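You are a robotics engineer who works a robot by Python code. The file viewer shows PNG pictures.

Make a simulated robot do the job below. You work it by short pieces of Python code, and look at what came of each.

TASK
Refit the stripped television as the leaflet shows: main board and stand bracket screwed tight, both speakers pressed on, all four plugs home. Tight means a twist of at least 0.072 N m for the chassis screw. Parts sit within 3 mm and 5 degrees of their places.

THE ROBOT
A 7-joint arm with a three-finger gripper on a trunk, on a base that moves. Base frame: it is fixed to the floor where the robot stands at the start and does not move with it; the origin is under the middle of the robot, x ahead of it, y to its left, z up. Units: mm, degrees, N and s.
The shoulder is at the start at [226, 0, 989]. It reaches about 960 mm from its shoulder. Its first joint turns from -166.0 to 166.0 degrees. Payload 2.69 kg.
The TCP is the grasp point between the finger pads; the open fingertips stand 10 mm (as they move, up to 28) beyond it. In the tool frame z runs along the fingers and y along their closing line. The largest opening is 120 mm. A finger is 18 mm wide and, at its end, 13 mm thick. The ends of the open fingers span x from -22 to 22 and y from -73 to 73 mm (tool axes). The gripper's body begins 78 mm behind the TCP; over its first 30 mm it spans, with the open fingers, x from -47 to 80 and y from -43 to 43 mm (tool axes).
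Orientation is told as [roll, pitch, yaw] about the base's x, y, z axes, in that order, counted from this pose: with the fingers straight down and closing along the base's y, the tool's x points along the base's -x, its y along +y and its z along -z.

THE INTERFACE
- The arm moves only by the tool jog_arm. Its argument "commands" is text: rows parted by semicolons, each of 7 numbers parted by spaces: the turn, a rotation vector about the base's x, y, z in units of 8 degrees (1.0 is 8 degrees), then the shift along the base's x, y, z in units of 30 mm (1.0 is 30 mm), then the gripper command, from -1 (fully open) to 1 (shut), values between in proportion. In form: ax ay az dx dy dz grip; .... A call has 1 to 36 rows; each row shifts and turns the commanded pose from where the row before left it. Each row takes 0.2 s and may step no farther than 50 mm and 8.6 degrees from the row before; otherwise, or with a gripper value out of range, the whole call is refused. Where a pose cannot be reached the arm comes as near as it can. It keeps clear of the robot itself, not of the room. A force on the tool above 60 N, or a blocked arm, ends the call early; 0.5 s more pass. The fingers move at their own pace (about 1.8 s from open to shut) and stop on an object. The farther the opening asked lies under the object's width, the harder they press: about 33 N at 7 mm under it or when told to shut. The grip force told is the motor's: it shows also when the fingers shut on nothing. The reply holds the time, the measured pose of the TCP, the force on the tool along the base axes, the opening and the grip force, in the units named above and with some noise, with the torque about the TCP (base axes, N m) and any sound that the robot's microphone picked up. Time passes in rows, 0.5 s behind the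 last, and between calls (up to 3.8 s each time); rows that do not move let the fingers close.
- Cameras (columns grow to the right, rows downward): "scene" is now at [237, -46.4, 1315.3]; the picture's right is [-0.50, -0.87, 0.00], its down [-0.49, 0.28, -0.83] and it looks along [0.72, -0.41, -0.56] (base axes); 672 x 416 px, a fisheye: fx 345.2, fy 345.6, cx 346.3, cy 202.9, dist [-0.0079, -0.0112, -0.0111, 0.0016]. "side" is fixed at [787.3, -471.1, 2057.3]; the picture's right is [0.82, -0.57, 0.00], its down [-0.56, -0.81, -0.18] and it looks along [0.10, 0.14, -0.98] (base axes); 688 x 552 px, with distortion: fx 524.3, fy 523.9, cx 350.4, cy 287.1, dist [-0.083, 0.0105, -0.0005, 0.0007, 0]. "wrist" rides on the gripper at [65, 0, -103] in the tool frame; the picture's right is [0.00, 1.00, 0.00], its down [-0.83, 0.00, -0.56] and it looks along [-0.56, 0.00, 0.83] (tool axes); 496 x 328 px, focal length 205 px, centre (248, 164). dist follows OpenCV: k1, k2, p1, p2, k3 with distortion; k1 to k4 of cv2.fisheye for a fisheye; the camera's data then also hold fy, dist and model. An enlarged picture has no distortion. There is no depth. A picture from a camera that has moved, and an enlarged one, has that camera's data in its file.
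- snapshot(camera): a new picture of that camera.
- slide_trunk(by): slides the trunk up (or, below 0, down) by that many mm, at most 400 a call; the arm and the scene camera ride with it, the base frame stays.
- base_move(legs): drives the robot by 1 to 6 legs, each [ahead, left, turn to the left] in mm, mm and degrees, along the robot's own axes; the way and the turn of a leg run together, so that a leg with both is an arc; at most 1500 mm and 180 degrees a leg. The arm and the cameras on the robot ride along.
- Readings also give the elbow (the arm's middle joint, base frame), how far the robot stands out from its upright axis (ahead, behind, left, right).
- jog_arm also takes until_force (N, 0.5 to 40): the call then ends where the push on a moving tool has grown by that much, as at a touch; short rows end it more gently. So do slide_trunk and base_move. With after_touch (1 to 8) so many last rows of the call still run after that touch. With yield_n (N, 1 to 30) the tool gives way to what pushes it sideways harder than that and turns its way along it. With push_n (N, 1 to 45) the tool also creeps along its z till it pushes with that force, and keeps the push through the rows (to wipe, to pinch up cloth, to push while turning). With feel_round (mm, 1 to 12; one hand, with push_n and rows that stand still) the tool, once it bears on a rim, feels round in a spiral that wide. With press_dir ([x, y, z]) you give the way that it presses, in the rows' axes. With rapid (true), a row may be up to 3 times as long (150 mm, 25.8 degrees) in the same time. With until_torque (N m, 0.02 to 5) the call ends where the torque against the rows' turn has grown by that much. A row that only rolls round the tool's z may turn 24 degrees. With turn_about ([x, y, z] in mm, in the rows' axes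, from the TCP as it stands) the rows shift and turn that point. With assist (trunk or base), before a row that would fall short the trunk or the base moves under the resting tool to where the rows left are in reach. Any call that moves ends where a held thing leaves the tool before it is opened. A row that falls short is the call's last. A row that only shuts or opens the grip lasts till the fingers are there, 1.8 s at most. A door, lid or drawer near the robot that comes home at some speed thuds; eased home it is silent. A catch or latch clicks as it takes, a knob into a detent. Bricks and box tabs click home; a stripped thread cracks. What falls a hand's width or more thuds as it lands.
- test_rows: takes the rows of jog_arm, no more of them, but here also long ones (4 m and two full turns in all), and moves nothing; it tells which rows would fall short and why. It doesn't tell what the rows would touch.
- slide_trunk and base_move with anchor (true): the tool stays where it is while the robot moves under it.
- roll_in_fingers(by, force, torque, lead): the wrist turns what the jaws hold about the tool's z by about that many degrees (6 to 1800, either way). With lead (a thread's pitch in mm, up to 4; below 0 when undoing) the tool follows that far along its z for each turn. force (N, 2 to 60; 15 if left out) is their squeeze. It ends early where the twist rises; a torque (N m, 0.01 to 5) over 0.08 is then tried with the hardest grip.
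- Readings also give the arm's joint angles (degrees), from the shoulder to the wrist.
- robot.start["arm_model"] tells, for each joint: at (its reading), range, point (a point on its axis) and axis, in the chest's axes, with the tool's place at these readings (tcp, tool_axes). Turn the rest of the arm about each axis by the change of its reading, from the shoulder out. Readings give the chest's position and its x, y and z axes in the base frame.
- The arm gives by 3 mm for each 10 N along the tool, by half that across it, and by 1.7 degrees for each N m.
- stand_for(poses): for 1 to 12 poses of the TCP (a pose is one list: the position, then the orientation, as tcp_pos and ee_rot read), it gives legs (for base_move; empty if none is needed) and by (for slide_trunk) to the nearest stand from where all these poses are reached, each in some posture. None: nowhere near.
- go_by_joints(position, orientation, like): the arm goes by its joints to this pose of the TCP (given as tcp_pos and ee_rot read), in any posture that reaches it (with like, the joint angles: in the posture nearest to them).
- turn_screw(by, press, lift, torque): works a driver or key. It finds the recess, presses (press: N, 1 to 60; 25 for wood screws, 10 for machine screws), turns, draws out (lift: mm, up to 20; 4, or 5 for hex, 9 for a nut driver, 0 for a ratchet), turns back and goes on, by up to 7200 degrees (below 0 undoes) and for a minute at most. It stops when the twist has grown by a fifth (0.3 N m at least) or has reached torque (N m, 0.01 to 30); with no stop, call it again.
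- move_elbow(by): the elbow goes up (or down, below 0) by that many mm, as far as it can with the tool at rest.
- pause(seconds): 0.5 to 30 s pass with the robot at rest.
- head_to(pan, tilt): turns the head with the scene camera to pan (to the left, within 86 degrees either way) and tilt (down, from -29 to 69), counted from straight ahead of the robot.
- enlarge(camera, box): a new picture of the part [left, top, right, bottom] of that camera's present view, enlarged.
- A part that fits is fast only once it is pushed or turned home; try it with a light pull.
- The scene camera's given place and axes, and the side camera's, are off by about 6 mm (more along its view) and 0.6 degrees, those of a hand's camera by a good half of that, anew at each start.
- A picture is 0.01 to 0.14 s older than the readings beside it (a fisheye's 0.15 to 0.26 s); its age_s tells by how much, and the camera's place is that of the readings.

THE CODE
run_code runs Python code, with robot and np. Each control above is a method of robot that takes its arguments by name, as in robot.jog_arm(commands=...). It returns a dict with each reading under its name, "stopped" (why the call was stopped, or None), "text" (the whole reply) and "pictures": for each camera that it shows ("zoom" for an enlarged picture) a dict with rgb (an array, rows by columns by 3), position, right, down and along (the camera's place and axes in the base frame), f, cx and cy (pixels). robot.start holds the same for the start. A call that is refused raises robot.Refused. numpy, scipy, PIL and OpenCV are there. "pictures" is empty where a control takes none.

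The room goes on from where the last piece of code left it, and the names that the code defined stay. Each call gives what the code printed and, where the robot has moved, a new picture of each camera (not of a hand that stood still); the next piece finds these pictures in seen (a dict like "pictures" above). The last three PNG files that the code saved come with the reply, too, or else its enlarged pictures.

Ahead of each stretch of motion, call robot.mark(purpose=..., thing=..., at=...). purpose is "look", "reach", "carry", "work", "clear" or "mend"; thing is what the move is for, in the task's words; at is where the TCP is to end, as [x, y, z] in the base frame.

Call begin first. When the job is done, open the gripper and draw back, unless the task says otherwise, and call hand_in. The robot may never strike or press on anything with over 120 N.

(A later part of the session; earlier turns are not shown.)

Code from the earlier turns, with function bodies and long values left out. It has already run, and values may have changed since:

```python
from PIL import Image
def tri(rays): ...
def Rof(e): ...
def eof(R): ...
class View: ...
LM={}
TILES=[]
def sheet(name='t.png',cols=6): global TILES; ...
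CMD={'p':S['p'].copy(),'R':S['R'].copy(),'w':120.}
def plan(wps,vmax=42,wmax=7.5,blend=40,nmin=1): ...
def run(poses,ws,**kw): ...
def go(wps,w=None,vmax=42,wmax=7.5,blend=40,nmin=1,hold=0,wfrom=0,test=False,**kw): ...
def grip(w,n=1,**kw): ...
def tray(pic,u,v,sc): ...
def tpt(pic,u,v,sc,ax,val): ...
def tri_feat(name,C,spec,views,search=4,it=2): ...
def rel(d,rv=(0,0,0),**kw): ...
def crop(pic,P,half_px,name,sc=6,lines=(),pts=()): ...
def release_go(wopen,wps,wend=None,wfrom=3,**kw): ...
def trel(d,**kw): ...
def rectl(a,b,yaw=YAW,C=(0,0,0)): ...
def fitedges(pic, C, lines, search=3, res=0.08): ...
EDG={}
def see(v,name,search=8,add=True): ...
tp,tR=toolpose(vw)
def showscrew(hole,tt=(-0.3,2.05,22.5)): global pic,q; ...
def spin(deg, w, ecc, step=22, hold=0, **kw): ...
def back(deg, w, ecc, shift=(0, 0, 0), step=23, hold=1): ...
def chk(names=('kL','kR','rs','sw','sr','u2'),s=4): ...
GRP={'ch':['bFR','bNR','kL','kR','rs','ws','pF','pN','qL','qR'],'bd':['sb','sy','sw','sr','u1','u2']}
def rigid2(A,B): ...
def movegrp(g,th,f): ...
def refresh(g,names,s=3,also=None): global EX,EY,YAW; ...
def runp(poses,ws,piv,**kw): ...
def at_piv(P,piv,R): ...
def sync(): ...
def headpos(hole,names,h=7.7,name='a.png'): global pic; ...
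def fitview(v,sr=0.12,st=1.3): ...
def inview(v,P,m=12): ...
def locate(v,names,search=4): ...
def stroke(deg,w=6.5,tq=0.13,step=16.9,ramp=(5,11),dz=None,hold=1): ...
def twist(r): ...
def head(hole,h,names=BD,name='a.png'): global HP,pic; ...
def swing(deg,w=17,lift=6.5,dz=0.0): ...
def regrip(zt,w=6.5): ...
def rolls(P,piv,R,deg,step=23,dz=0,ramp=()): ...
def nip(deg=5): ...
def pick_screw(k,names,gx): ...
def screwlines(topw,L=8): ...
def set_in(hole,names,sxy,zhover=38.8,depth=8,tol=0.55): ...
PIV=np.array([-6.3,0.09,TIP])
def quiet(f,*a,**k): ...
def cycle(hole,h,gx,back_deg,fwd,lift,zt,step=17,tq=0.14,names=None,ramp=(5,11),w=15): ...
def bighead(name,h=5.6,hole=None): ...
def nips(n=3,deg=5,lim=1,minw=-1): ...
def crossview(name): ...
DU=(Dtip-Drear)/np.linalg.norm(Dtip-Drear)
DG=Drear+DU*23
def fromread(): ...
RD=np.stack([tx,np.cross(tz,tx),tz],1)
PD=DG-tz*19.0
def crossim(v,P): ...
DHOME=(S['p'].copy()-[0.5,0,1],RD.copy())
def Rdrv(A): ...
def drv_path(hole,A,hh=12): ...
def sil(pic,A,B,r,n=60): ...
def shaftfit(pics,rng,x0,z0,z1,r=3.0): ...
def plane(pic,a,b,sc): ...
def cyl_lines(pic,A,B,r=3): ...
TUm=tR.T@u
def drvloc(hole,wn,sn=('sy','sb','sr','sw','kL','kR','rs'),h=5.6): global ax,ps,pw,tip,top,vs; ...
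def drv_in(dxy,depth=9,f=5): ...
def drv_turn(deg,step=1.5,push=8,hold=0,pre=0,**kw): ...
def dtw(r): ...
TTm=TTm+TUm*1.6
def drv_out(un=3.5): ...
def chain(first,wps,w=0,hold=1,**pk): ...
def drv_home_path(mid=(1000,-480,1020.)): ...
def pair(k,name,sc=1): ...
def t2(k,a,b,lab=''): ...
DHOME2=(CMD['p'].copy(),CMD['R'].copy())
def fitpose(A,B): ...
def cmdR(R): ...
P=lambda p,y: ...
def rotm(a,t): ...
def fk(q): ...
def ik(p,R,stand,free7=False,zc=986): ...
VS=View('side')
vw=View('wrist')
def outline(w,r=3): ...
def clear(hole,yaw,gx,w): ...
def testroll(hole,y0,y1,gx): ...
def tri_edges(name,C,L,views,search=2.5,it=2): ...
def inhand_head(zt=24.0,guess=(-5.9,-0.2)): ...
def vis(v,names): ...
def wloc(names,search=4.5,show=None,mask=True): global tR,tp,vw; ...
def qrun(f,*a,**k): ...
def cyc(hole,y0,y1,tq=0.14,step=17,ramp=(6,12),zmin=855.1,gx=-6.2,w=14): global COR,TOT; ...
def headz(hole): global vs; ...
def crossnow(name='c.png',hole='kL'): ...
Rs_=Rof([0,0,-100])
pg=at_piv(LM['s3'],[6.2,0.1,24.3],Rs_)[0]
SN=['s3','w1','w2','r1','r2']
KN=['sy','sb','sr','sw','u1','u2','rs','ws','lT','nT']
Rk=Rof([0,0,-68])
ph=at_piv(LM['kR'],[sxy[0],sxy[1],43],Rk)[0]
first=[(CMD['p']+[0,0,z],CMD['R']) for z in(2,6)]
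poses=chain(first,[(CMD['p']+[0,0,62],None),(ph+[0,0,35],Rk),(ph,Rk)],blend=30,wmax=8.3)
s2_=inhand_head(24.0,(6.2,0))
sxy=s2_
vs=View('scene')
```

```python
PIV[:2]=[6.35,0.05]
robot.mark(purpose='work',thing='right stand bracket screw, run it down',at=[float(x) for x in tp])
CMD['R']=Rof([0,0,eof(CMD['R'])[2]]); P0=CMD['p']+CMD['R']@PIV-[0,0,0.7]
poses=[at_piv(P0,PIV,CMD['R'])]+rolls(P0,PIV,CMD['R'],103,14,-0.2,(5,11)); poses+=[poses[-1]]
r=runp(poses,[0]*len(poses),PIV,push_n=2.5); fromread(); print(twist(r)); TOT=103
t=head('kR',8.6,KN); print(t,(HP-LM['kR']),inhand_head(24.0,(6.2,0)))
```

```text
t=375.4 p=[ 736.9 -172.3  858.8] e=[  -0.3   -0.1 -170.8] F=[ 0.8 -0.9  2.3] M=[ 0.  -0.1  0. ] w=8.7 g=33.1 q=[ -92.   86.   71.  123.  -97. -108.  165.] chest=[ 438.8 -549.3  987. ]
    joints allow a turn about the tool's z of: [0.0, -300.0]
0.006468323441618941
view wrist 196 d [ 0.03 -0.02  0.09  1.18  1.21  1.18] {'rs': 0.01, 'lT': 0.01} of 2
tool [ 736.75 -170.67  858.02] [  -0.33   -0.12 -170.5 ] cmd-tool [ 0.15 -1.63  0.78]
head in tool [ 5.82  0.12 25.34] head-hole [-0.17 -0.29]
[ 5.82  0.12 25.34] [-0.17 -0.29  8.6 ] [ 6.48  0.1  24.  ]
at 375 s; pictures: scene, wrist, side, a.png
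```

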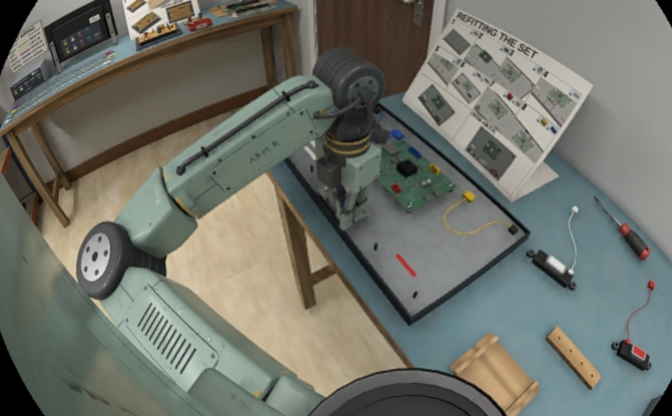

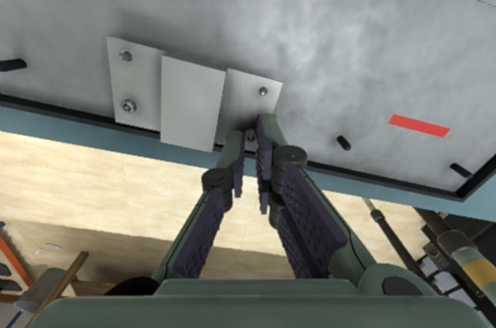

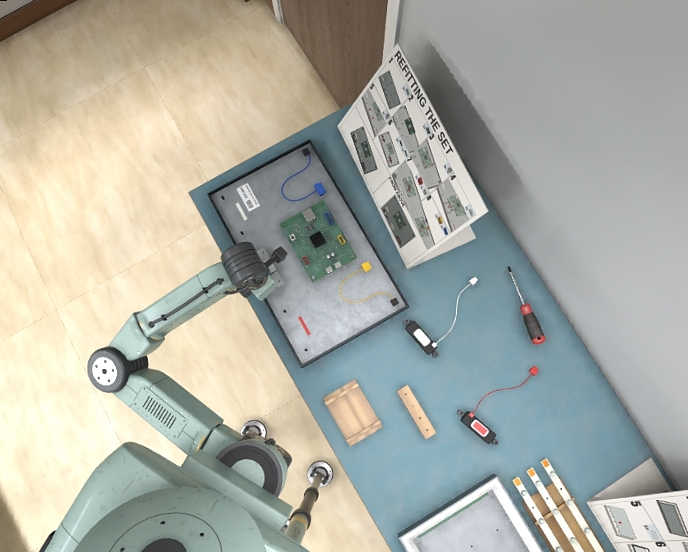

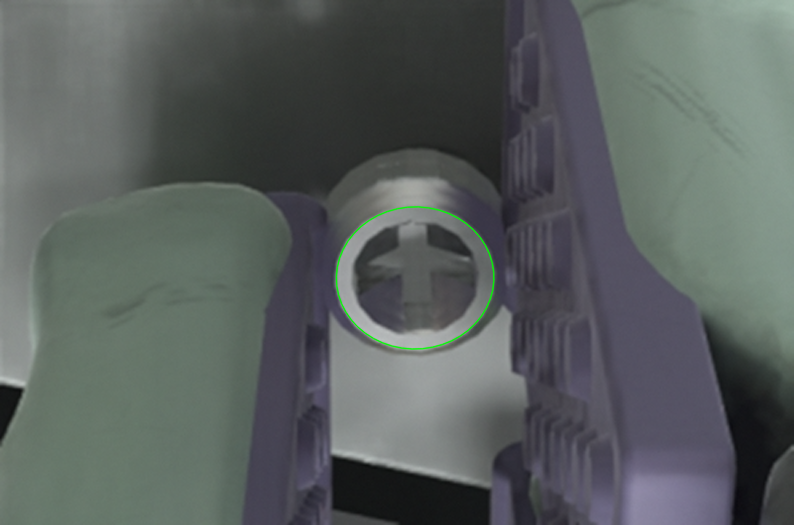

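```python
ray0=(vw.pose()[0],(HP-vw.pose()[0])/np.linalg.norm(HP-vw.pose()[0]))
CMD['R']=Rof([0,0,eof(CMD['R'])[2]]); P0=CMD['p']+CMD['R']@PIV; R=CMD['R']
poses=[at_piv(P0,PIV,R)]+rolls(P0,PIV,R,-(-69-eof(R)[2])); poses+=[poses[-1]]
r=runp(poses,[14]*len(poses),PIV)
t=head('kR',8.6,KN); o=vw.pose()[0]; print(tri([ray0,(o,(HP-o)/np.linalg.norm(HP-o))])[0]-LM['kR'])
```

```text
t=377.6 p=[ 744.5 -174.9  857.9] e=[ -0.4  -0.2 -68.5] F=[ 0.  -0.7 -0.1] M=[ 0.   -0.01 -0.03] w=14.1 g=0.1 q=[ -94.  102.   80.  122. -106.  -92.   65.] chest=[ 438.8 -549.2  986.7]
    joints allow a turn about the tool's z of: [110.0, -80.0]
view wrist 197 d [ 0.11 -0.01 -0.2   0.41 -0.57  1.21] {'sy': 0.03, 'sr': 0.09, 'sw': 0.03, 'u1': 0.06, 'u2': 0.06} of 5
tool [ 744.72 -174.79  857.38] [ -0.36  -0.05 -68.54] cmd-tool [ 0.69 -2.49  1.42]
head in tool [ 5.71  0.13 24.7 ] head-hole [ 0.02 -0.11]
[-0.05 -0.18  8.7 ]
at 378 s; pictures: scene, wrist, side, a.png
```

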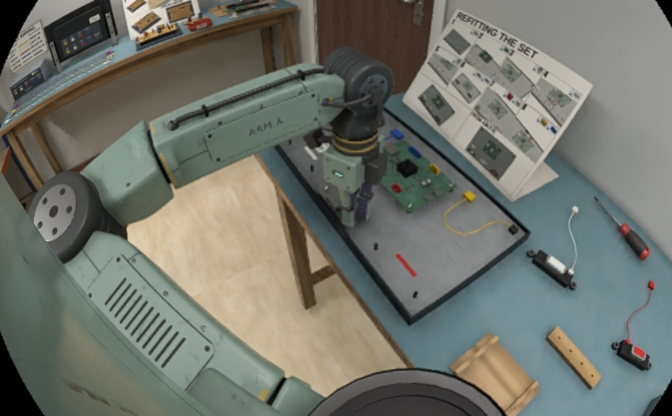

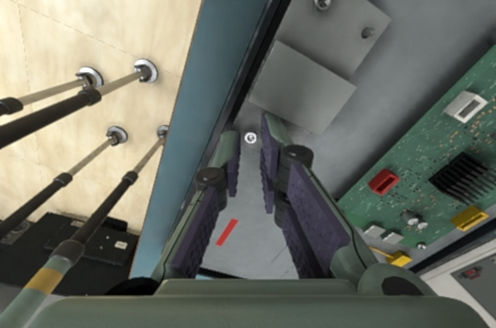

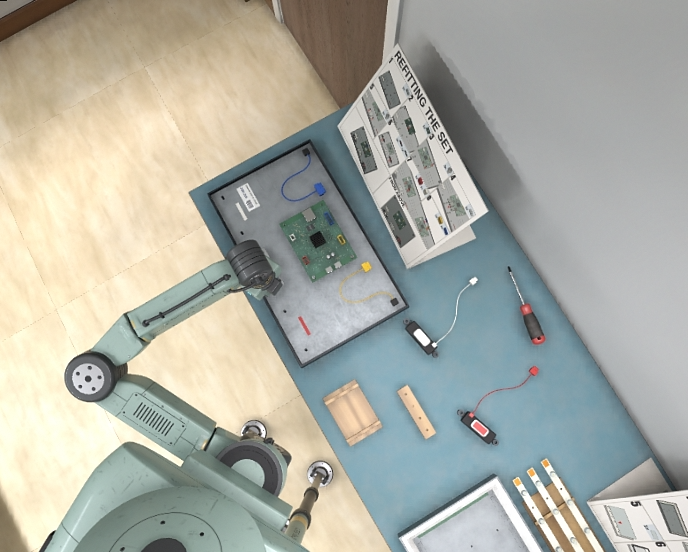

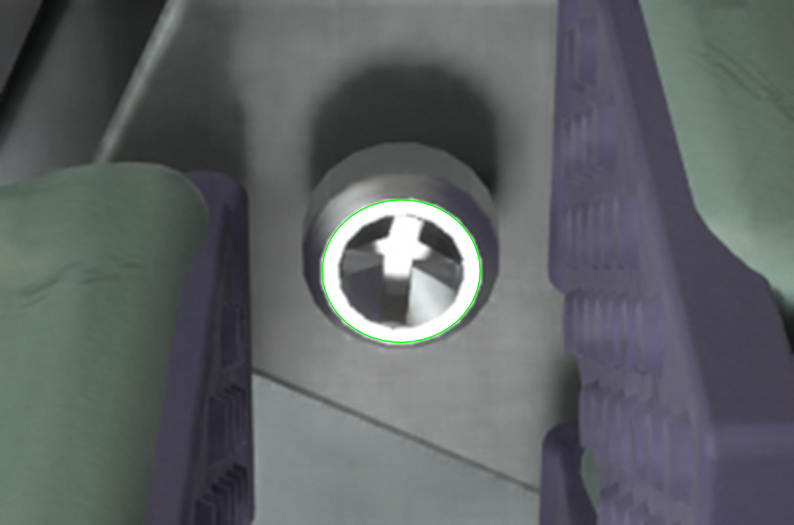

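```python
sync(); r=qrun(grip,0); t=quiet(head,'kR',8.6,KN); PIV[:2]=t[:2]; print(t,r['gripper_width'])
assert 4.6<t[0]<8.4 and r['gripper_width']>8
CMD['R']=Rof([0,0,eof(CMD['R'])[2]]); P0=CMD['p']+CMD['R']@PIV
poses=rolls(P0,PIV,CMD['R'],102,17,-0.25,(6,12))
r=runp(poses,[0]*len(poses),PIV,push_n=2.5); TOT+=102
COR=np.array([0,0,0.])
for i in range(5):
    r=cyc('kR',-69,-171,gx=6.2,zmin=855.3)
    if r['stopped'] or r['gripper_width']<8: break
```

```text
[ 5.56  0.11 24.8 ] 8.7
t=380.2 p=[ 735.  -170.7  857.4] e=[  -0.6    0.1 -171. ] F=[-1.8  1.   1.1] M=[-0.03  0.03  0.  ] w=8.7 g=32.8 q=[ -93.   89.   72.  123.  -99. -105.  165.] chest=[ 438.6 -549.2  986.7]
    joints allow a turn about the tool's z of: [0.0, -240.0]
open [ 6.5 -0.9 24.3] z+0.1 off [ 0.1 -0.1] | shut [ 6.1  0.  24. ] z-0.2 F[-2.7, -0.8, 0.2] | end F[-3.3, -0.8, 0.1] tw 0.001 w 8.8 yaw -171.0 TOT 307
open [ 6.5  0.5 24.6] z+0.4 off [ 0.  -0.1] | shut [ 6.1  0.1 24.5] z+0.3 F[0.8, 0.8, 0.2] | end F[-0.6, 0.5, -0.4] tw -0.014 w 9.0 yaw -170.8 TOT 409
open [ 6.1  0.3 25. ] z+0.8 off [ 0.1 -0.2] (trim) | shut [ 5.5  0.1 24. ] z-0.2 F[2.1, 0.7, -0.8] | end F[-2.6, 2.7, -0.7] tw 0.024 w 9.3 yaw -171.1 TOT 511
open [ 5.7  0.8 24.8] z+0.6 off [ 0.1 -0.1] | shut [ 5.8  0.1 24.1] z-0.1 F[1.7, 0.8, 0.7] | end F[1.0, -2.9, -0.1] tw 0.027 w 8.4 yaw -171.0 TOT 613
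open [ 5.7  0.  24.9] z+0.7 off [ 0.1 -0.2] | shut [ 5.1  0.1 25.5] z+1.3 F[-1.0, 0.7, 2.7] | end F[-3.5, 1.2, -0.7] tw -0.009 w 8.9 yaw -171.0 TOT 715
at 404 s; pictures: scene, wrist, side, a.png
```

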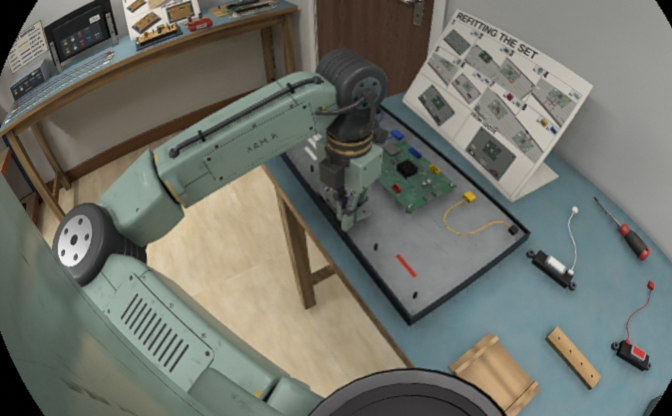

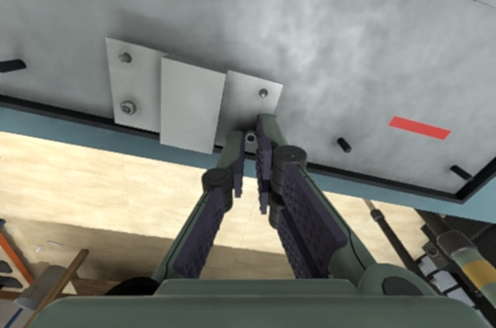

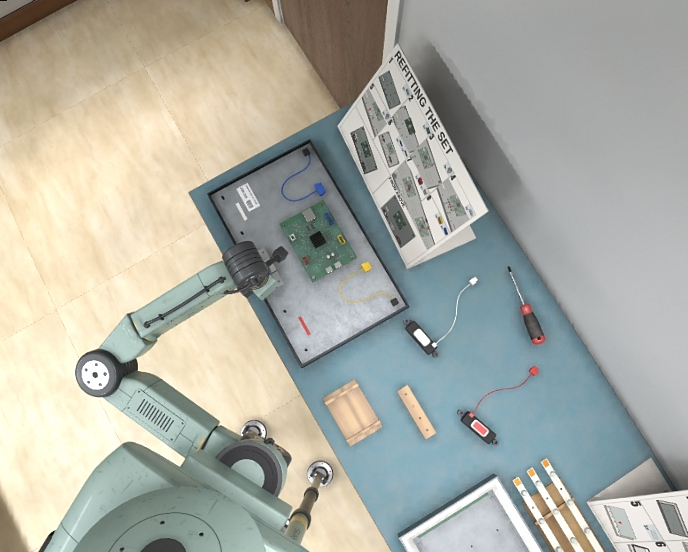

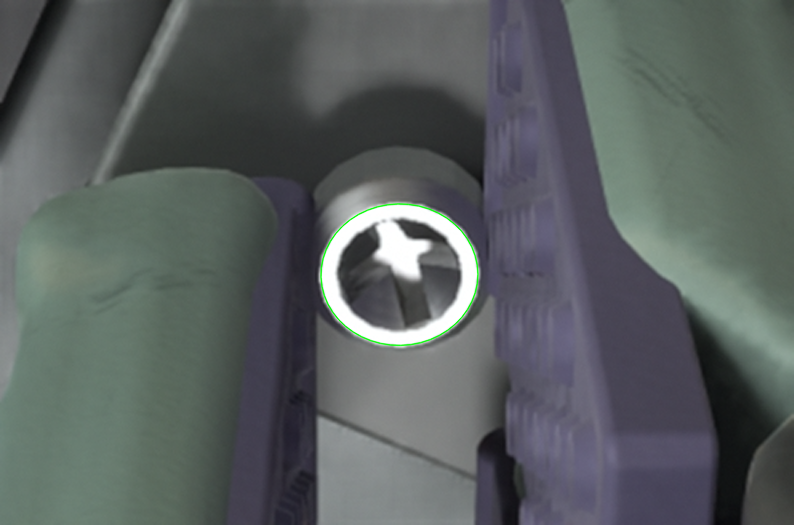

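```python
COR=np.array([0.15,-0.5,-0.9])
for i in range(9):
    r=cyc('kR',-69,-171,gx=6.2,zmin=855.3,tq=0.11)
    if r['stopped'] or r['gripper_width']<8 or twist(r)>0.07: break
```

```text
open [ 6.3  0.1 24.6] z+0.4 off [ 0.1 -0.1] | shut [ 7.4  0.1 22.9] z-1.3 F[-0.8, -0.8, -0.5] | end F[1.2, -4.3, -0.1] tw 0.042 w 8.9 yaw -171.3 TOT 817
open [ 6.3  0.4 24.5] z+0.2 off [ 0.1 -0.1] | shut [ 6.2  0.1 24.6] z+0.4 F[3.2, 0.8, 0.4] | end F[-1.8, -0.4, 0.0] tw 0.011 w 9.0 yaw -171.1 TOT 919
open [ 6.2 -0.4 24.9] z+0.4 off [ 0.2 -0.2] | shut [ 6.7  0.1 24.6] z+0.1 F[-0.8, -0.5, 0.3] | end F[-2.6, -1.8, -0.3] tw 0.029 w 8.8 yaw -171.2 TOT 1022
open [ 6.  -0.9 25. ] z+0.3 off [ 0.1 -0.2] (trim) | shut [ 6.5  0.1 24.8] z+0.1 F[0.9, 0.6, -0.2] | end F[-0.6, -1.6, -0.8] tw -0.051 w 8.8 yaw -170.7 TOT 1123
open [ 6.8  0.7 25.2] z+0.3 off [ 0.1 -0.2] | shut [ 6.9  0.1 24.8] z-0.1 F[2.6, 1.0, -0.2] | end F[0.7, -2.3, 0.0] tw -0.034 w 9.1 yaw -171.3 TOT 1226
open [ 6.6  0.  25.3] z+0.1 off [ 0.1 -0.1] | shut [ 6.4  0.1 25.4] z+0.2 F[0.5, -0.2, 0.2] | end F[-1.3, 0.5, 0.0] tw 0.005 w 8.8 yaw -170.8 TOT 1327
  !     joints allow a turn about the tool's z of: [40.0, -180.0] | stopped in row 6: the torque grew by the amount asked; the commanded pose is now the measured one
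open [ 6.4  0.4 26.1] z+0.8 off [ 0.1 -0.1] (trim) | shut [ 6.6  0.1 24.9] z-0.5 F[-0.5, 0.1, -0.3] | end F[-0.6, -0.1, 1.2] tw -0.002 w 8.9 yaw -136.2 TOT 1394
at 442 s; pictures: scene, wrist, side, a.png
```

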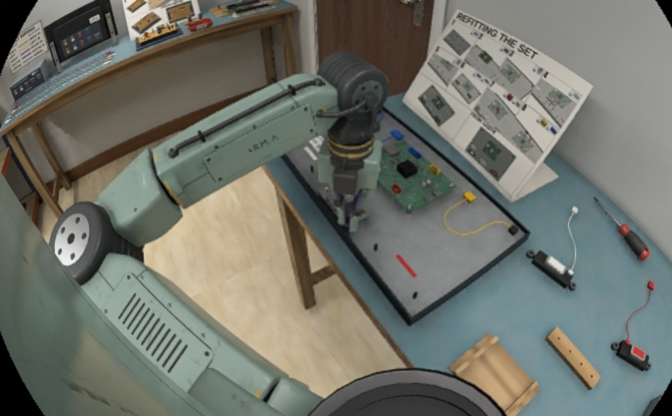

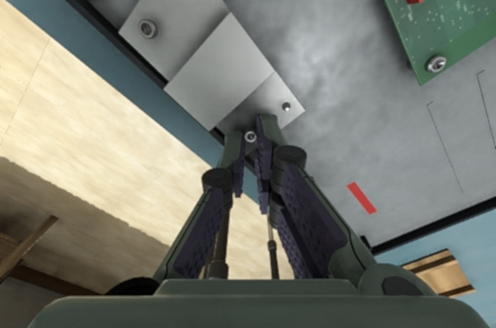

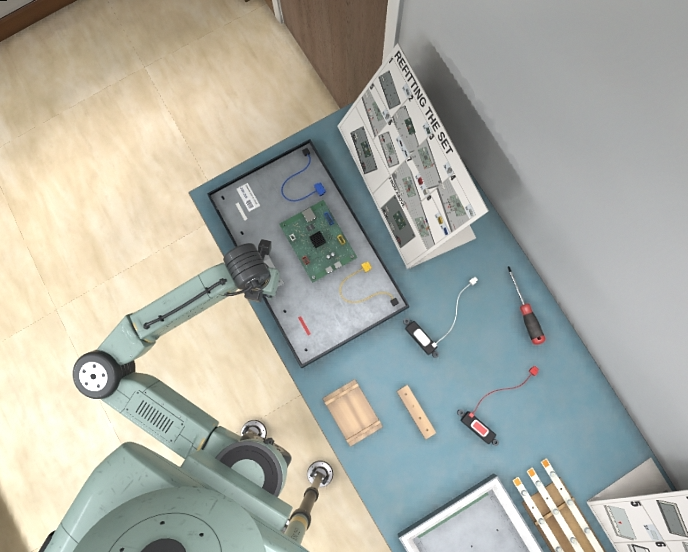

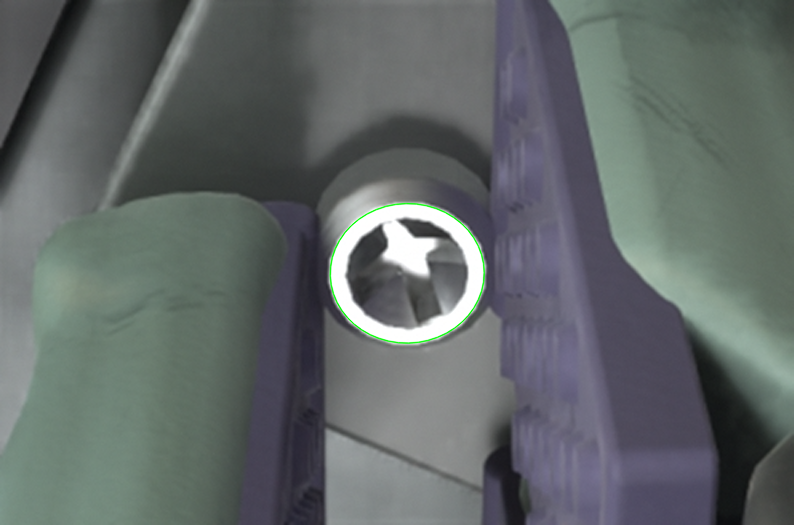

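```python
im0=crossnow(hole='kR')
nips(4,5,lim=0.06,minw=8)
im1=crossnow(hole='kR'); Image.fromarray(np.hstack([im0,im1,crossim(vw,LM['lT'])])).save('c.png')
```

```text
[ 6.59  0.09 24.95]
t=442.3 p=[ 737.  -174.9  854.6] e=[  -0.2    0.1 -140.5] F=[0.  1.  0.9] M=[ 0.   -0.03  0.03] w=8.9 g=33.0 q=[ -94.   94.   75.  123. -101. -100.  135.] chest=[ 439.  -548.9  988. ]
    joints allow a turn about the tool's z of: [30.0, -180.0]
t=442.9 p=[ 736.4 -174.3  855. ] e=[  -0.3    0.3 -145.7] F=[-0.4  1.7  2.7] M=[ 0.05 -0.01 -0.04] w=8.9 g=33.3 q=[ -94.   94.   75.  123. -101. -100.  141.] chest=[ 438.6 -549.7  985.9]
    joints allow a turn about the tool's z of: [30.0, -190.0]
t=443.7 p=[ 736.1 -173.8  854.9] e=[  -0.3    0.2 -151. ] F=[-0.8  0.9 -0.3] M=[0.   0.05 0.02] w=8.9 g=33.0 q=[ -94.   94.   75.  123. -101. -100.  146.] chest=[ 438.7 -549.6  985.8]
    joints allow a turn about the tool's z of: [20.0, -190.0]
t=444.4 p=[ 735.9 -173.5  854.4] e=[  -0.2    0.2 -155.7] F=[-2.7 -1.3  0.4] M=[-0.03  0.   -0.03] w=8.9 g=32.1 q=[ -94.   93.   75.  123. -101. -101.  150.] chest=[ 438.6 -549.8  985.9]
    joints allow a turn about the tool's z of: [20.0, -200.0]
twists [0.025, -0.051, 0.012, -0.03] mean -0.011
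[ 6.52  0.14 25.2 ]
at 444 s; pictures: scene, wrist, side, a.png, c.png
```

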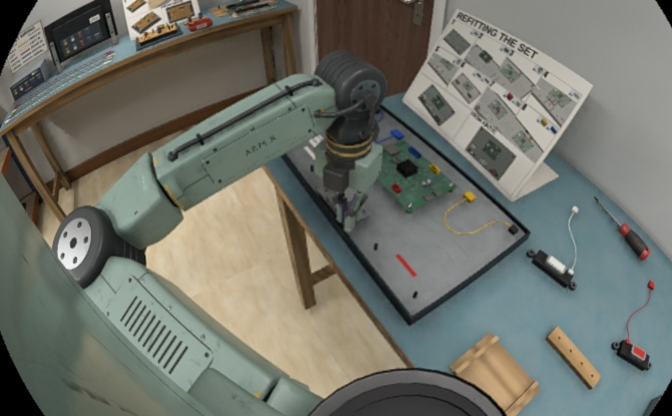

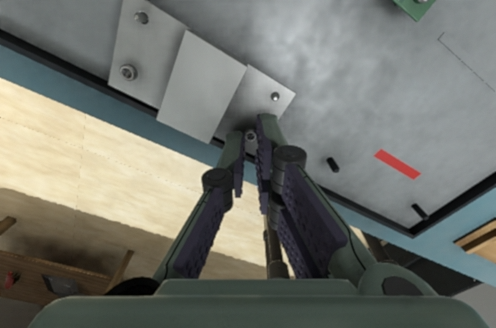

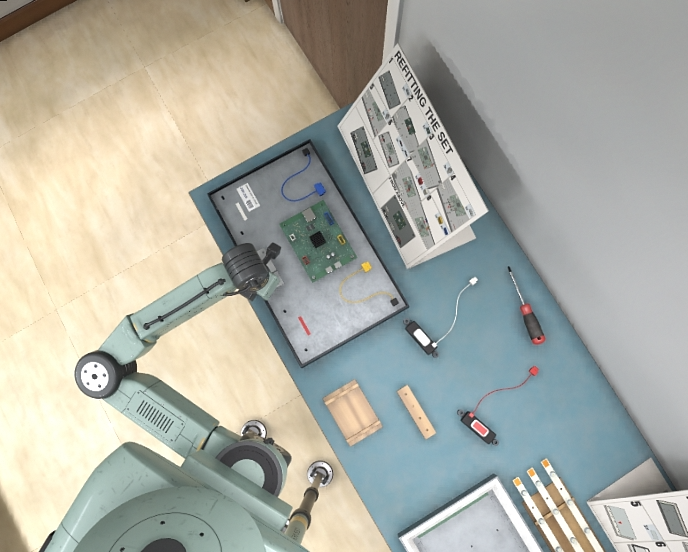

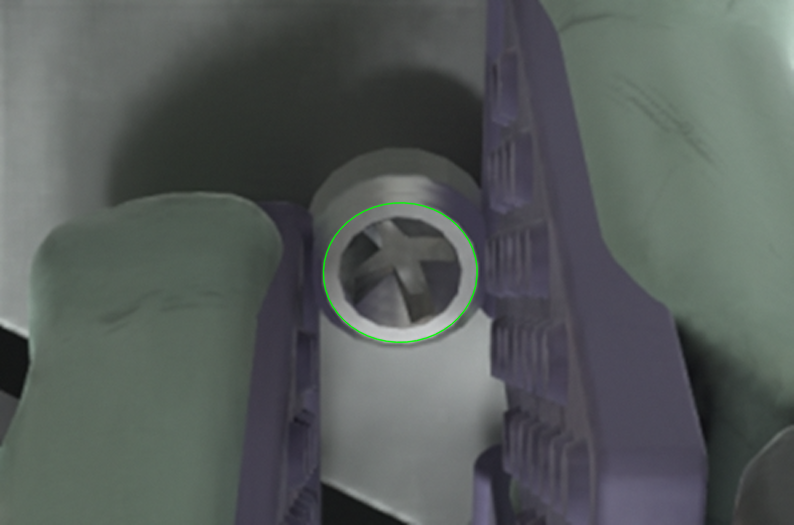

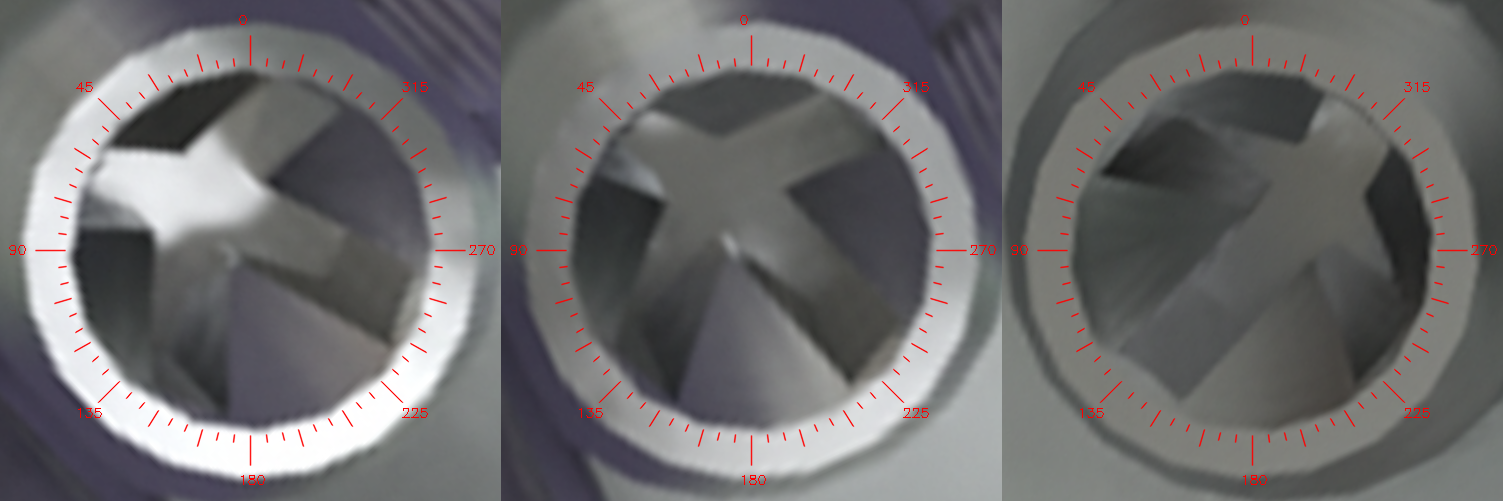

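```python
TOT=1414; COR=np.zeros(3)
r=cyc('kR',-69,-171,gx=6.2,zmin=855.2,tq=0.115,step=10,ramp=(5,))
im0=crossnow(hole='kR')
if r['stopped'] and r['ee_rot'][2]>-160 and r['gripper_width']>8:
    nips(3,5,lim=0.06,minw=8)
im1=crossnow(hole='kR'); Image.fromarray(np.hstack([im0,im1])).save('c.png')
```

```text
!     joints allow a turn about the tool's z of: [90.0, -90.0] | stopped in row 4: the torque grew by the amount asked; the commanded pose is now the measured one
open [ 7.8  0.9 25.5] z-0.0 off [ 0.3 -0.2] (trim) | shut [ 6.5  0.1 25.1] z-0.3 F[2.7, -0.4, 2.4] | end F[0.2, -0.2, 0.2] tw 0.001 w 8.8 yaw -83.3 TOT 1428
[ 6.86  0.09 24.45]
t=449.1 p=[ 743.2 -176.5  854.2] e=[ -0.3   0.1 -88.2] F=[-1.2 -0.5  2.7] M=[-0.04 -0.01  0.06] w=8.8 g=33.0 q=[ -94.  101.   79.  123. -105.  -93.   84.] chest=[ 438.8 -548.7  987.7]
    joints allow a turn about the tool's z of: [90.0, -100.0]
t=449.7 p=[ 742.4 -175.5  855.5] e=[ -0.5   0.1 -93.2] F=[-1.2 -0.6  1.9] M=[ 0.01 -0.03  0.08] w=8.8 g=33.2 q=[ -94.  101.   79.  123. -105.  -94.   89.] chest=[ 438.8 -548.6  987.6]
    joints allow a turn about the tool's z of: [80.0, -100.0]
twists [0.052, 0.072] mean 0.062
[ 6.83  0.15 24.55]
at 450 s; pictures: scene, wrist, side, a.png, c.png
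```

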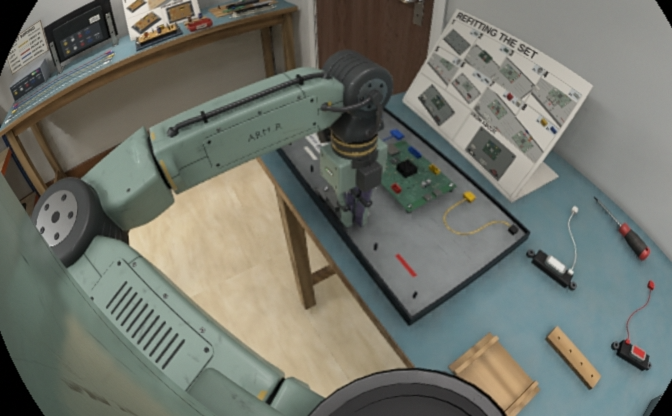

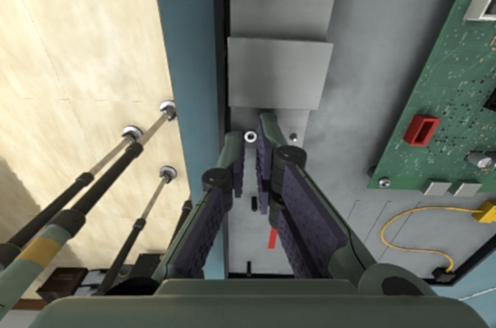

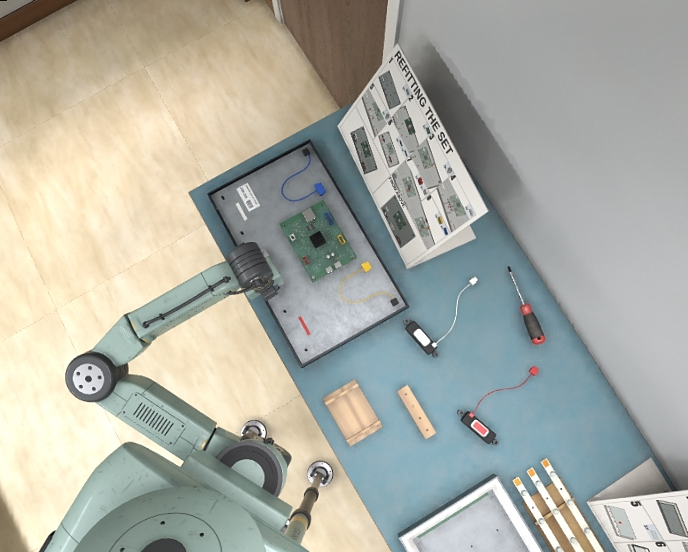

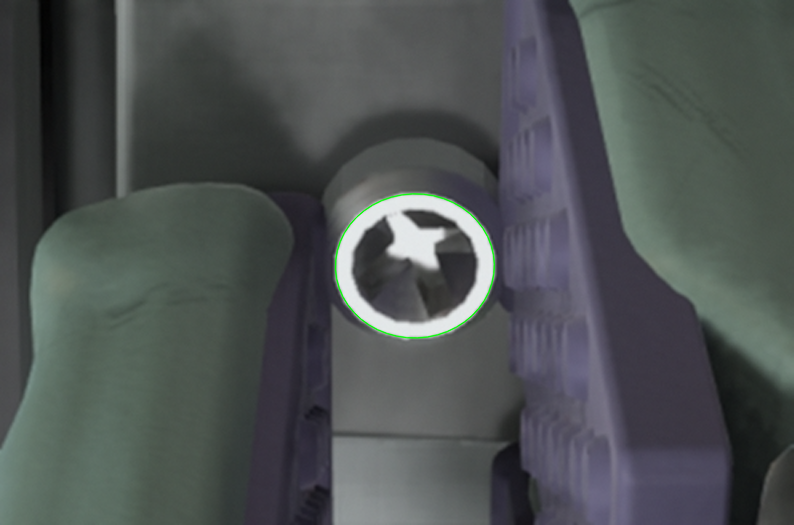

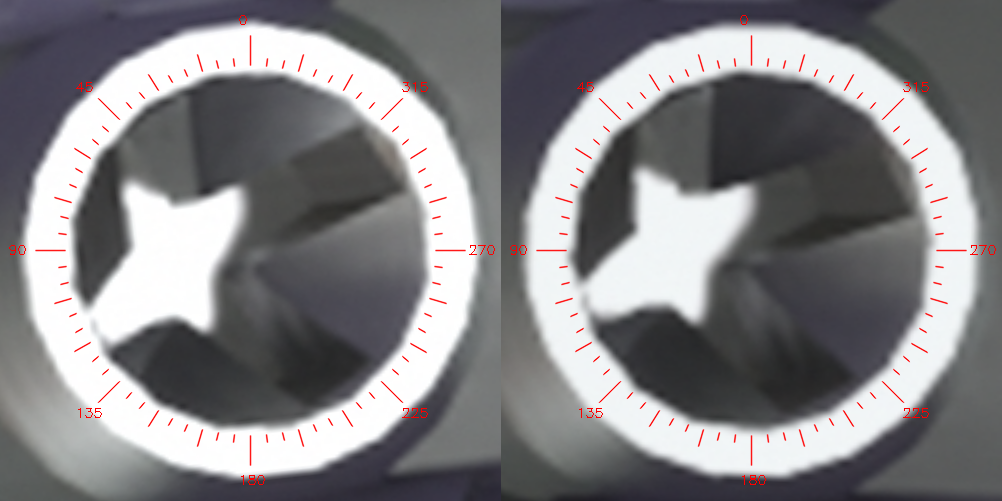

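```python
im0=im1
nips(2,6,lim=0.09,minw=8)
im1=crossnow(hole='kR'); Image.fromarray(np.hstack([im0,im1])).save('c.png')
```

```text
t=450.3 p=[ 740.8 -177.9  855. ] e=[ -0.3   0.  -98.9] F=[0.3 0.1 2.9] M=[-0.01  0.02  0.08] w=8.8 g=32.8 q=[ -95.  100.   79.  123. -104.  -94.   94.] chest=[ 437.6 -548.9  989.3]
    joints allow a turn about the tool's z of: [80.0, -110.0]
t=451.1 p=[ 740.3 -175.2  855.5] e=[  -0.3    0.1 -105.4] F=[-0.6  0.   2.4] M=[-0.03  0.    0.08] w=8.8 g=32.2 q=[ -94.   99.   78.  123. -104.  -95.  101.] chest=[ 437.5 -548.8  989.1]
    joints allow a turn about the tool's z of: [70.0, -120.0]
twists [0.082, 0.076] mean 0.079
[ 6.99  0.12 24.25]
at 451 s; pictures: scene, wrist, side, a.png, c.png
```

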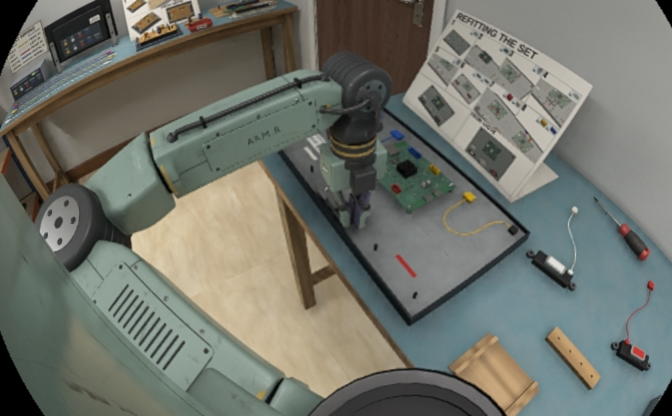

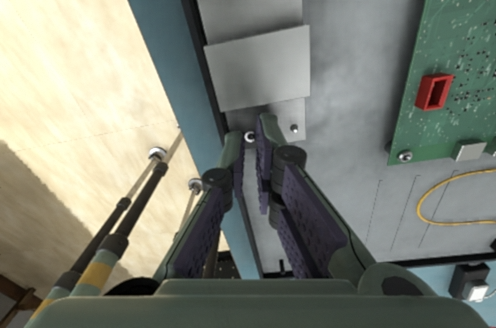

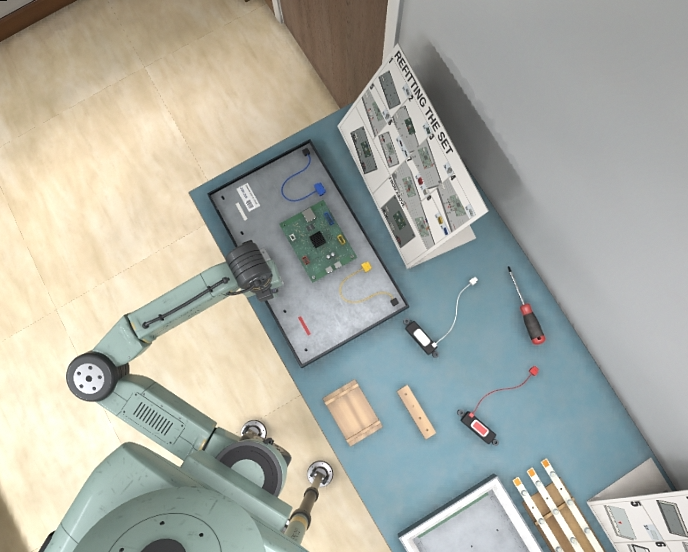

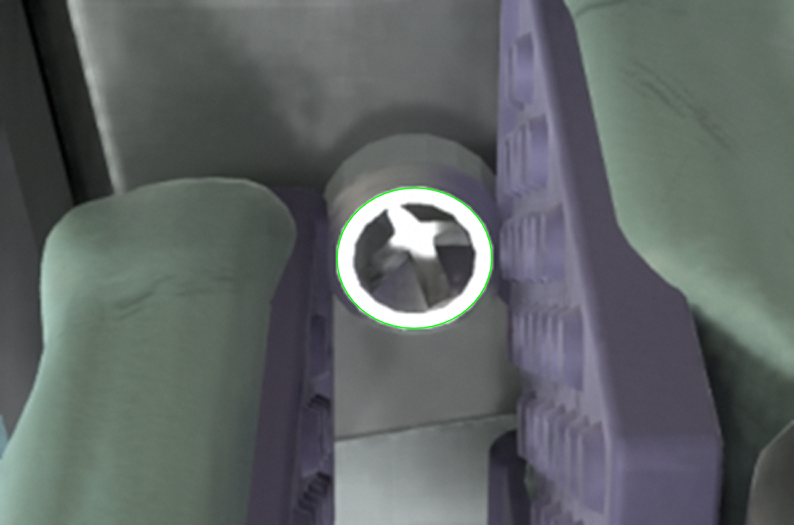

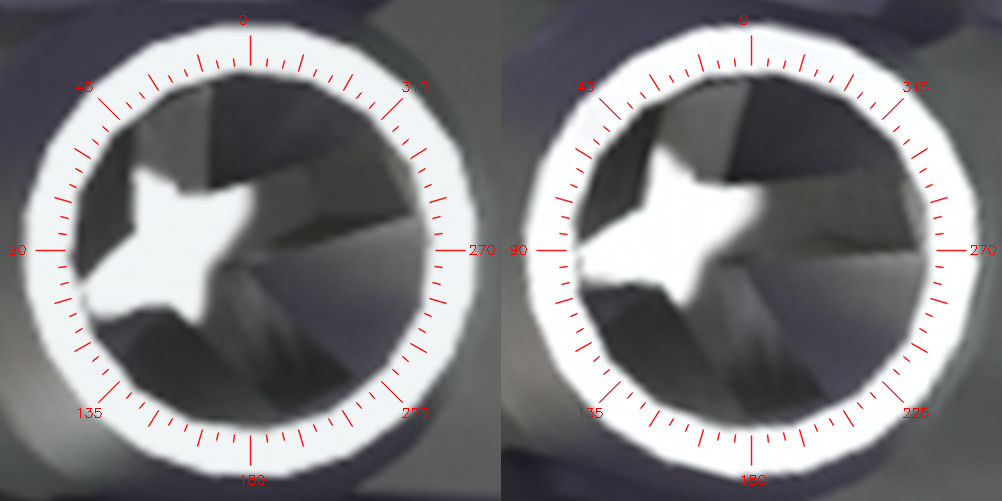

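```python
im0=im1
nips(3,6,lim=0.11,minw=8)
im1=crossnow(hole='kR'); Image.fromarray(np.hstack([im0,im1])).save('c.png')
```

```text
t=451.9 p=[ 740.8 -176.6  855.4] e=[  -0.4    0.2 -111. ] F=[-0.7  0.8  0.2] M=[0.   0.01 0.1 ] w=8.8 g=33.2 q=[ -95.   99.   78.  123. -104.  -95.  106.] chest=[ 438.8 -547.5  986.1]
    joints allow a turn about the tool's z of: [60.0, -120.0]
t=452.6 p=[ 739.4 -175.6  855.5] e=[  -0.4   -0.2 -117.1] F=[ 0.1  1.4 -0.8] M=[-0.04 -0.03  0.12] w=8.8 g=32.5 q=[ -94.   98.   78.  123. -104.  -96.  112.] chest=[ 438.8 -547.5  986.2]
    joints allow a turn about the tool's z of: [60.0, -130.0]
t=453.3 p=[ 738.5 -175.7  854.7] e=[  -0.4   -0.1 -123.3] F=[0.  0.4 0.2] M=[-0.03 -0.04  0.13] w=8.8 g=33.2 q=[ -94.   98.   77.  123. -103.  -97.  118.] chest=[ 438.8 -547.5  986.2]
    joints allow a turn about the tool's z of: [50.0, -130.0]
twists [0.094, 0.117, 0.129] mean 0.113
[ 7.38  0.09 23.68]
at 453 s; pictures: scene, wrist, side, a.png, c.png
```

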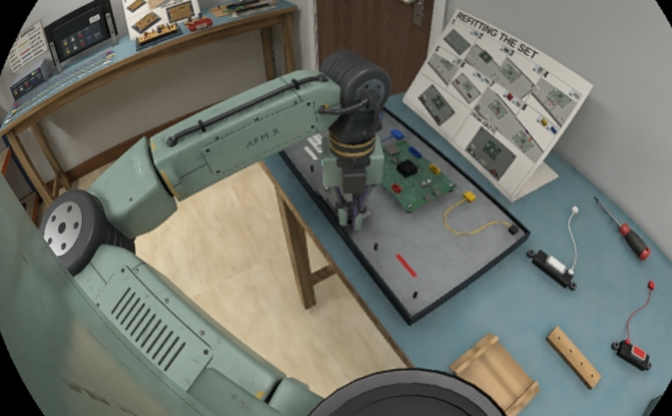

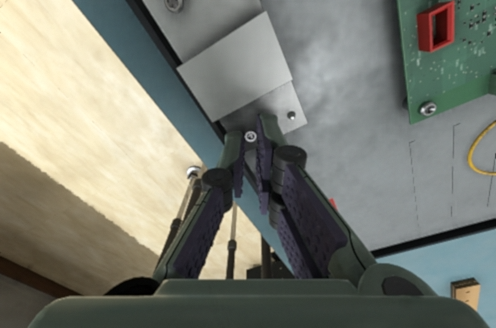

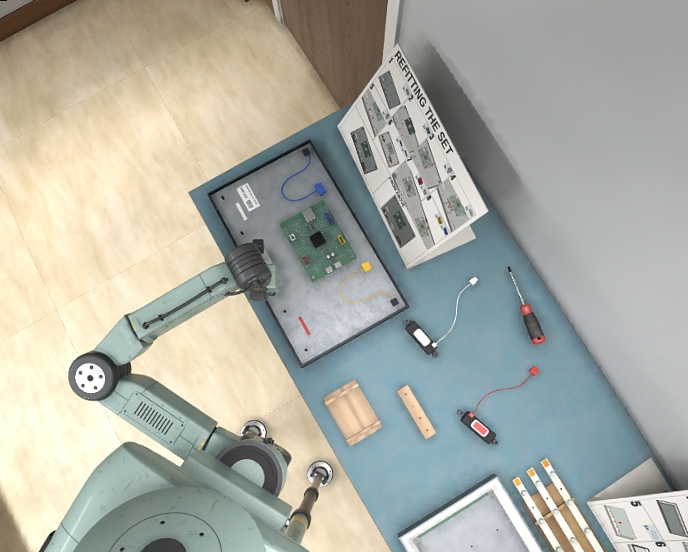

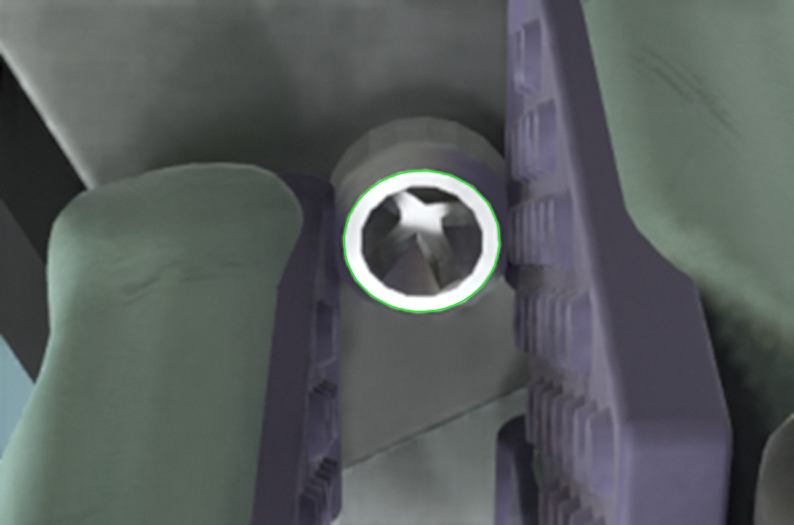

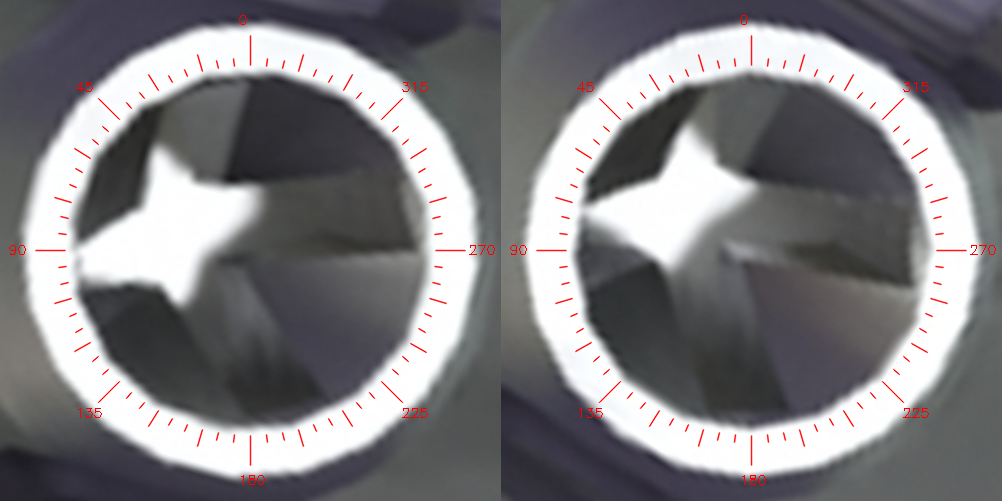

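```python
CROSS={'kL':50,'kR':2}
ph,Rh=DHOME2
pts=[ph+Rh@(TTm-TUm*s) for s in(0,50,100,150,200,213)]
print(pts, DG, DU, PD, DHOME)
pic=VS.at([1235,-555,810],105); pic.save('a.png',1.8,pts=pts)
```

```text
[array([1262.22, -453.89,  802.25]), array([1248.7 , -501.93,  805.31]), array([1235.17, -549.97,  808.38]), array([1221.65, -598.01,  811.44]), array([1208.13, -646.05,  814.5 ]), array([1204.61, -658.54,  815.3 ])] [1217.18 -611.33  812.97] [ 0.29  0.96 -0.06] [1215.87 -615.63  831.43] (array([1217.1, -615.3,  833. ]), array([[-0.28, -0.96,  0.07],
       [-0.93,  0.29,  0.23],
       [-0.24,  0.  , -0.97]]))
at 453 s; pictures: a.png
```

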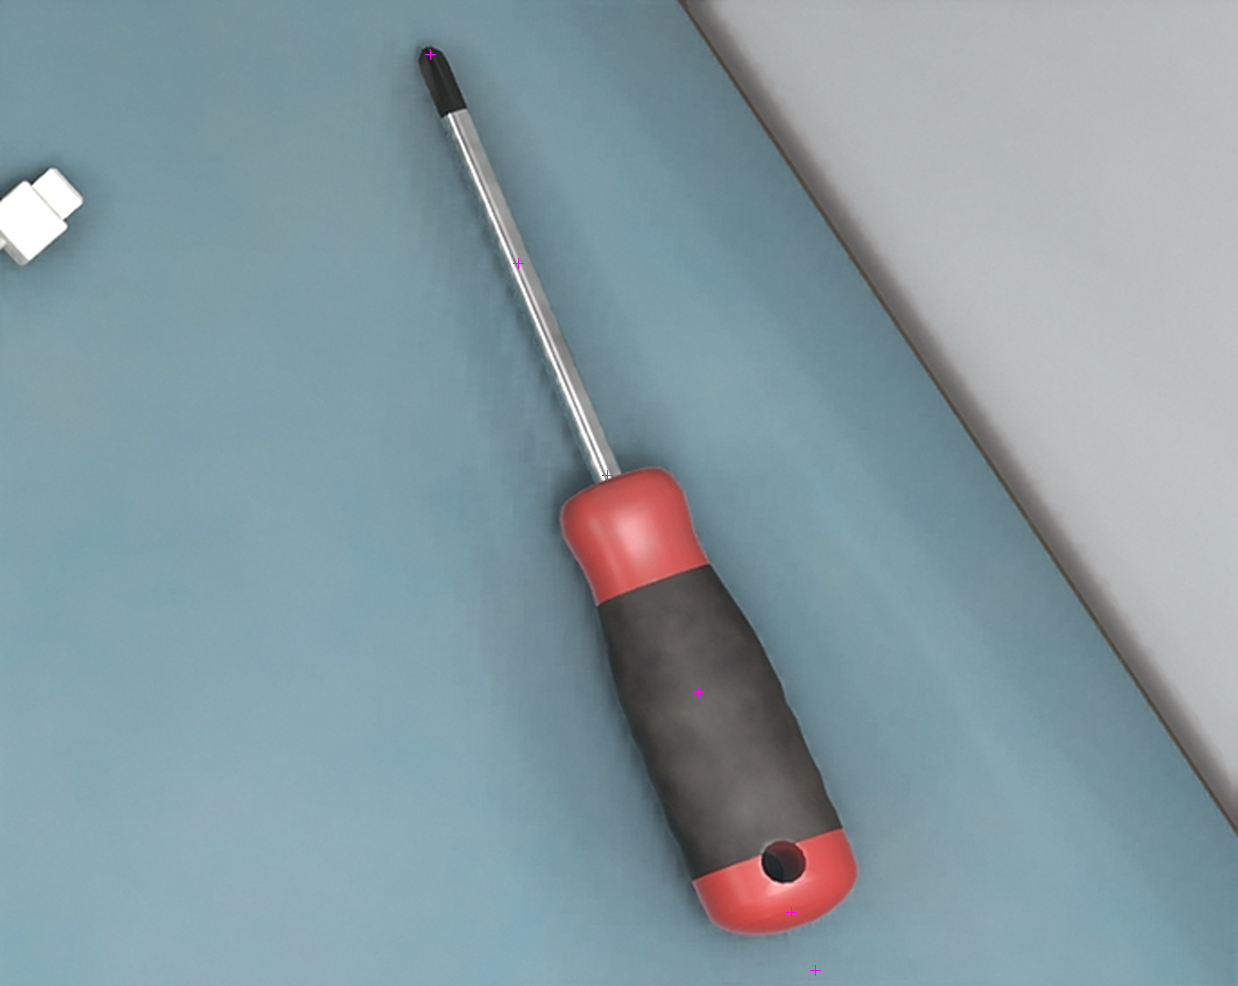

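```python
sync(); robot.mark(purpose='clear',thing='right stand bracket screw',at=[float(x) for x in CMD['p']])
grip(15)
pg=DHOME2[0]+[-1,0,0.5]
robot.mark(purpose='reach',thing='screwdriver',at=[float(x) for x in pg])
Rm=Rof([0,0,-25])
wp=[(CMD['p']+[0,0,60],None),(np.array([960,-440,925.]),Rm),(pg-RD[:,2]*70,RD),(pg-RD[:,2]*8,RD)]
go(wp,w=56,wfrom=3,blend=30,wmax=8.5,test=True)
for p,R in plan(wp,42,8.5,30)[::2]: print(p.round(),eof(R).round(),(p+R@[95,0,-110]).round())
```

```text
t=453.8 p=[ 739.5 -174.8  855.9] e=[  -0.4   -0.1 -123.4] F=[-0.3  0.   1.8] M=[0.02 0.02 0.05] w=14.7 g=0.1 q=[ -94.   98.   77.  123. -103.  -97.  118.] chest=[ 438.8 -547.5  986.3]
    mean force: [-0.84, 0.41, 0.41] | joints allow a turn about the tool's z of: [50.0, -130.0]
    aim [ 739.98 -174.9   853.45] err [-0.48  0.1   2.45] [ 0.14  0.39 -0.1 ]
29 every row is in reach
[ 740. -175.  868.] [   0.    0. -123.] [792. -95. 978.]
[ 754. -192.  914.] [   0.    0. -117.] [ 797. -107. 1024.]
[ 791. -236.  916.] [   0.    0. -101.] [ 808. -142. 1026.]
[ 827. -280.  918.] [  0.   0. -84.] [ 818. -186. 1028.]
[ 864. -325.  920.] [  0.   0. -68.] [ 828. -237. 1030.]
[ 901. -369.  922.] [  0.   0. -51.] [ 842. -295. 1032.]
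[ 938. -414.  924.] [  0.   0. -35.] [ 860. -359. 1034.]
[ 977. -453.  923.] [  1.  -1. -18.] [ 885. -424. 1032.]
[1019. -485.  919.] [ 2. -3. -2.] [ 918. -485. 1024.]
[1061. -517.  915.] [ 3. -5. 14.] [ 961. -548. 1015.]
[1103. -549.  910.] [ 3. -8. 30.] [1012. -609. 1006.]
[1145. -580.  906.] [  2. -10.  47.] [1070. -666.  997.]
[1187. -612.  902.] [  1. -13.  63.] [1136. -718.  988.]
[1213. -624.  870.] [  0. -14.  73.] [1179. -738.  954.]
[1216. -617.  839.] [  0. -14.  73.] [1181. -730.  923.]
at 454 s; pictures: scene, wrist, side
```

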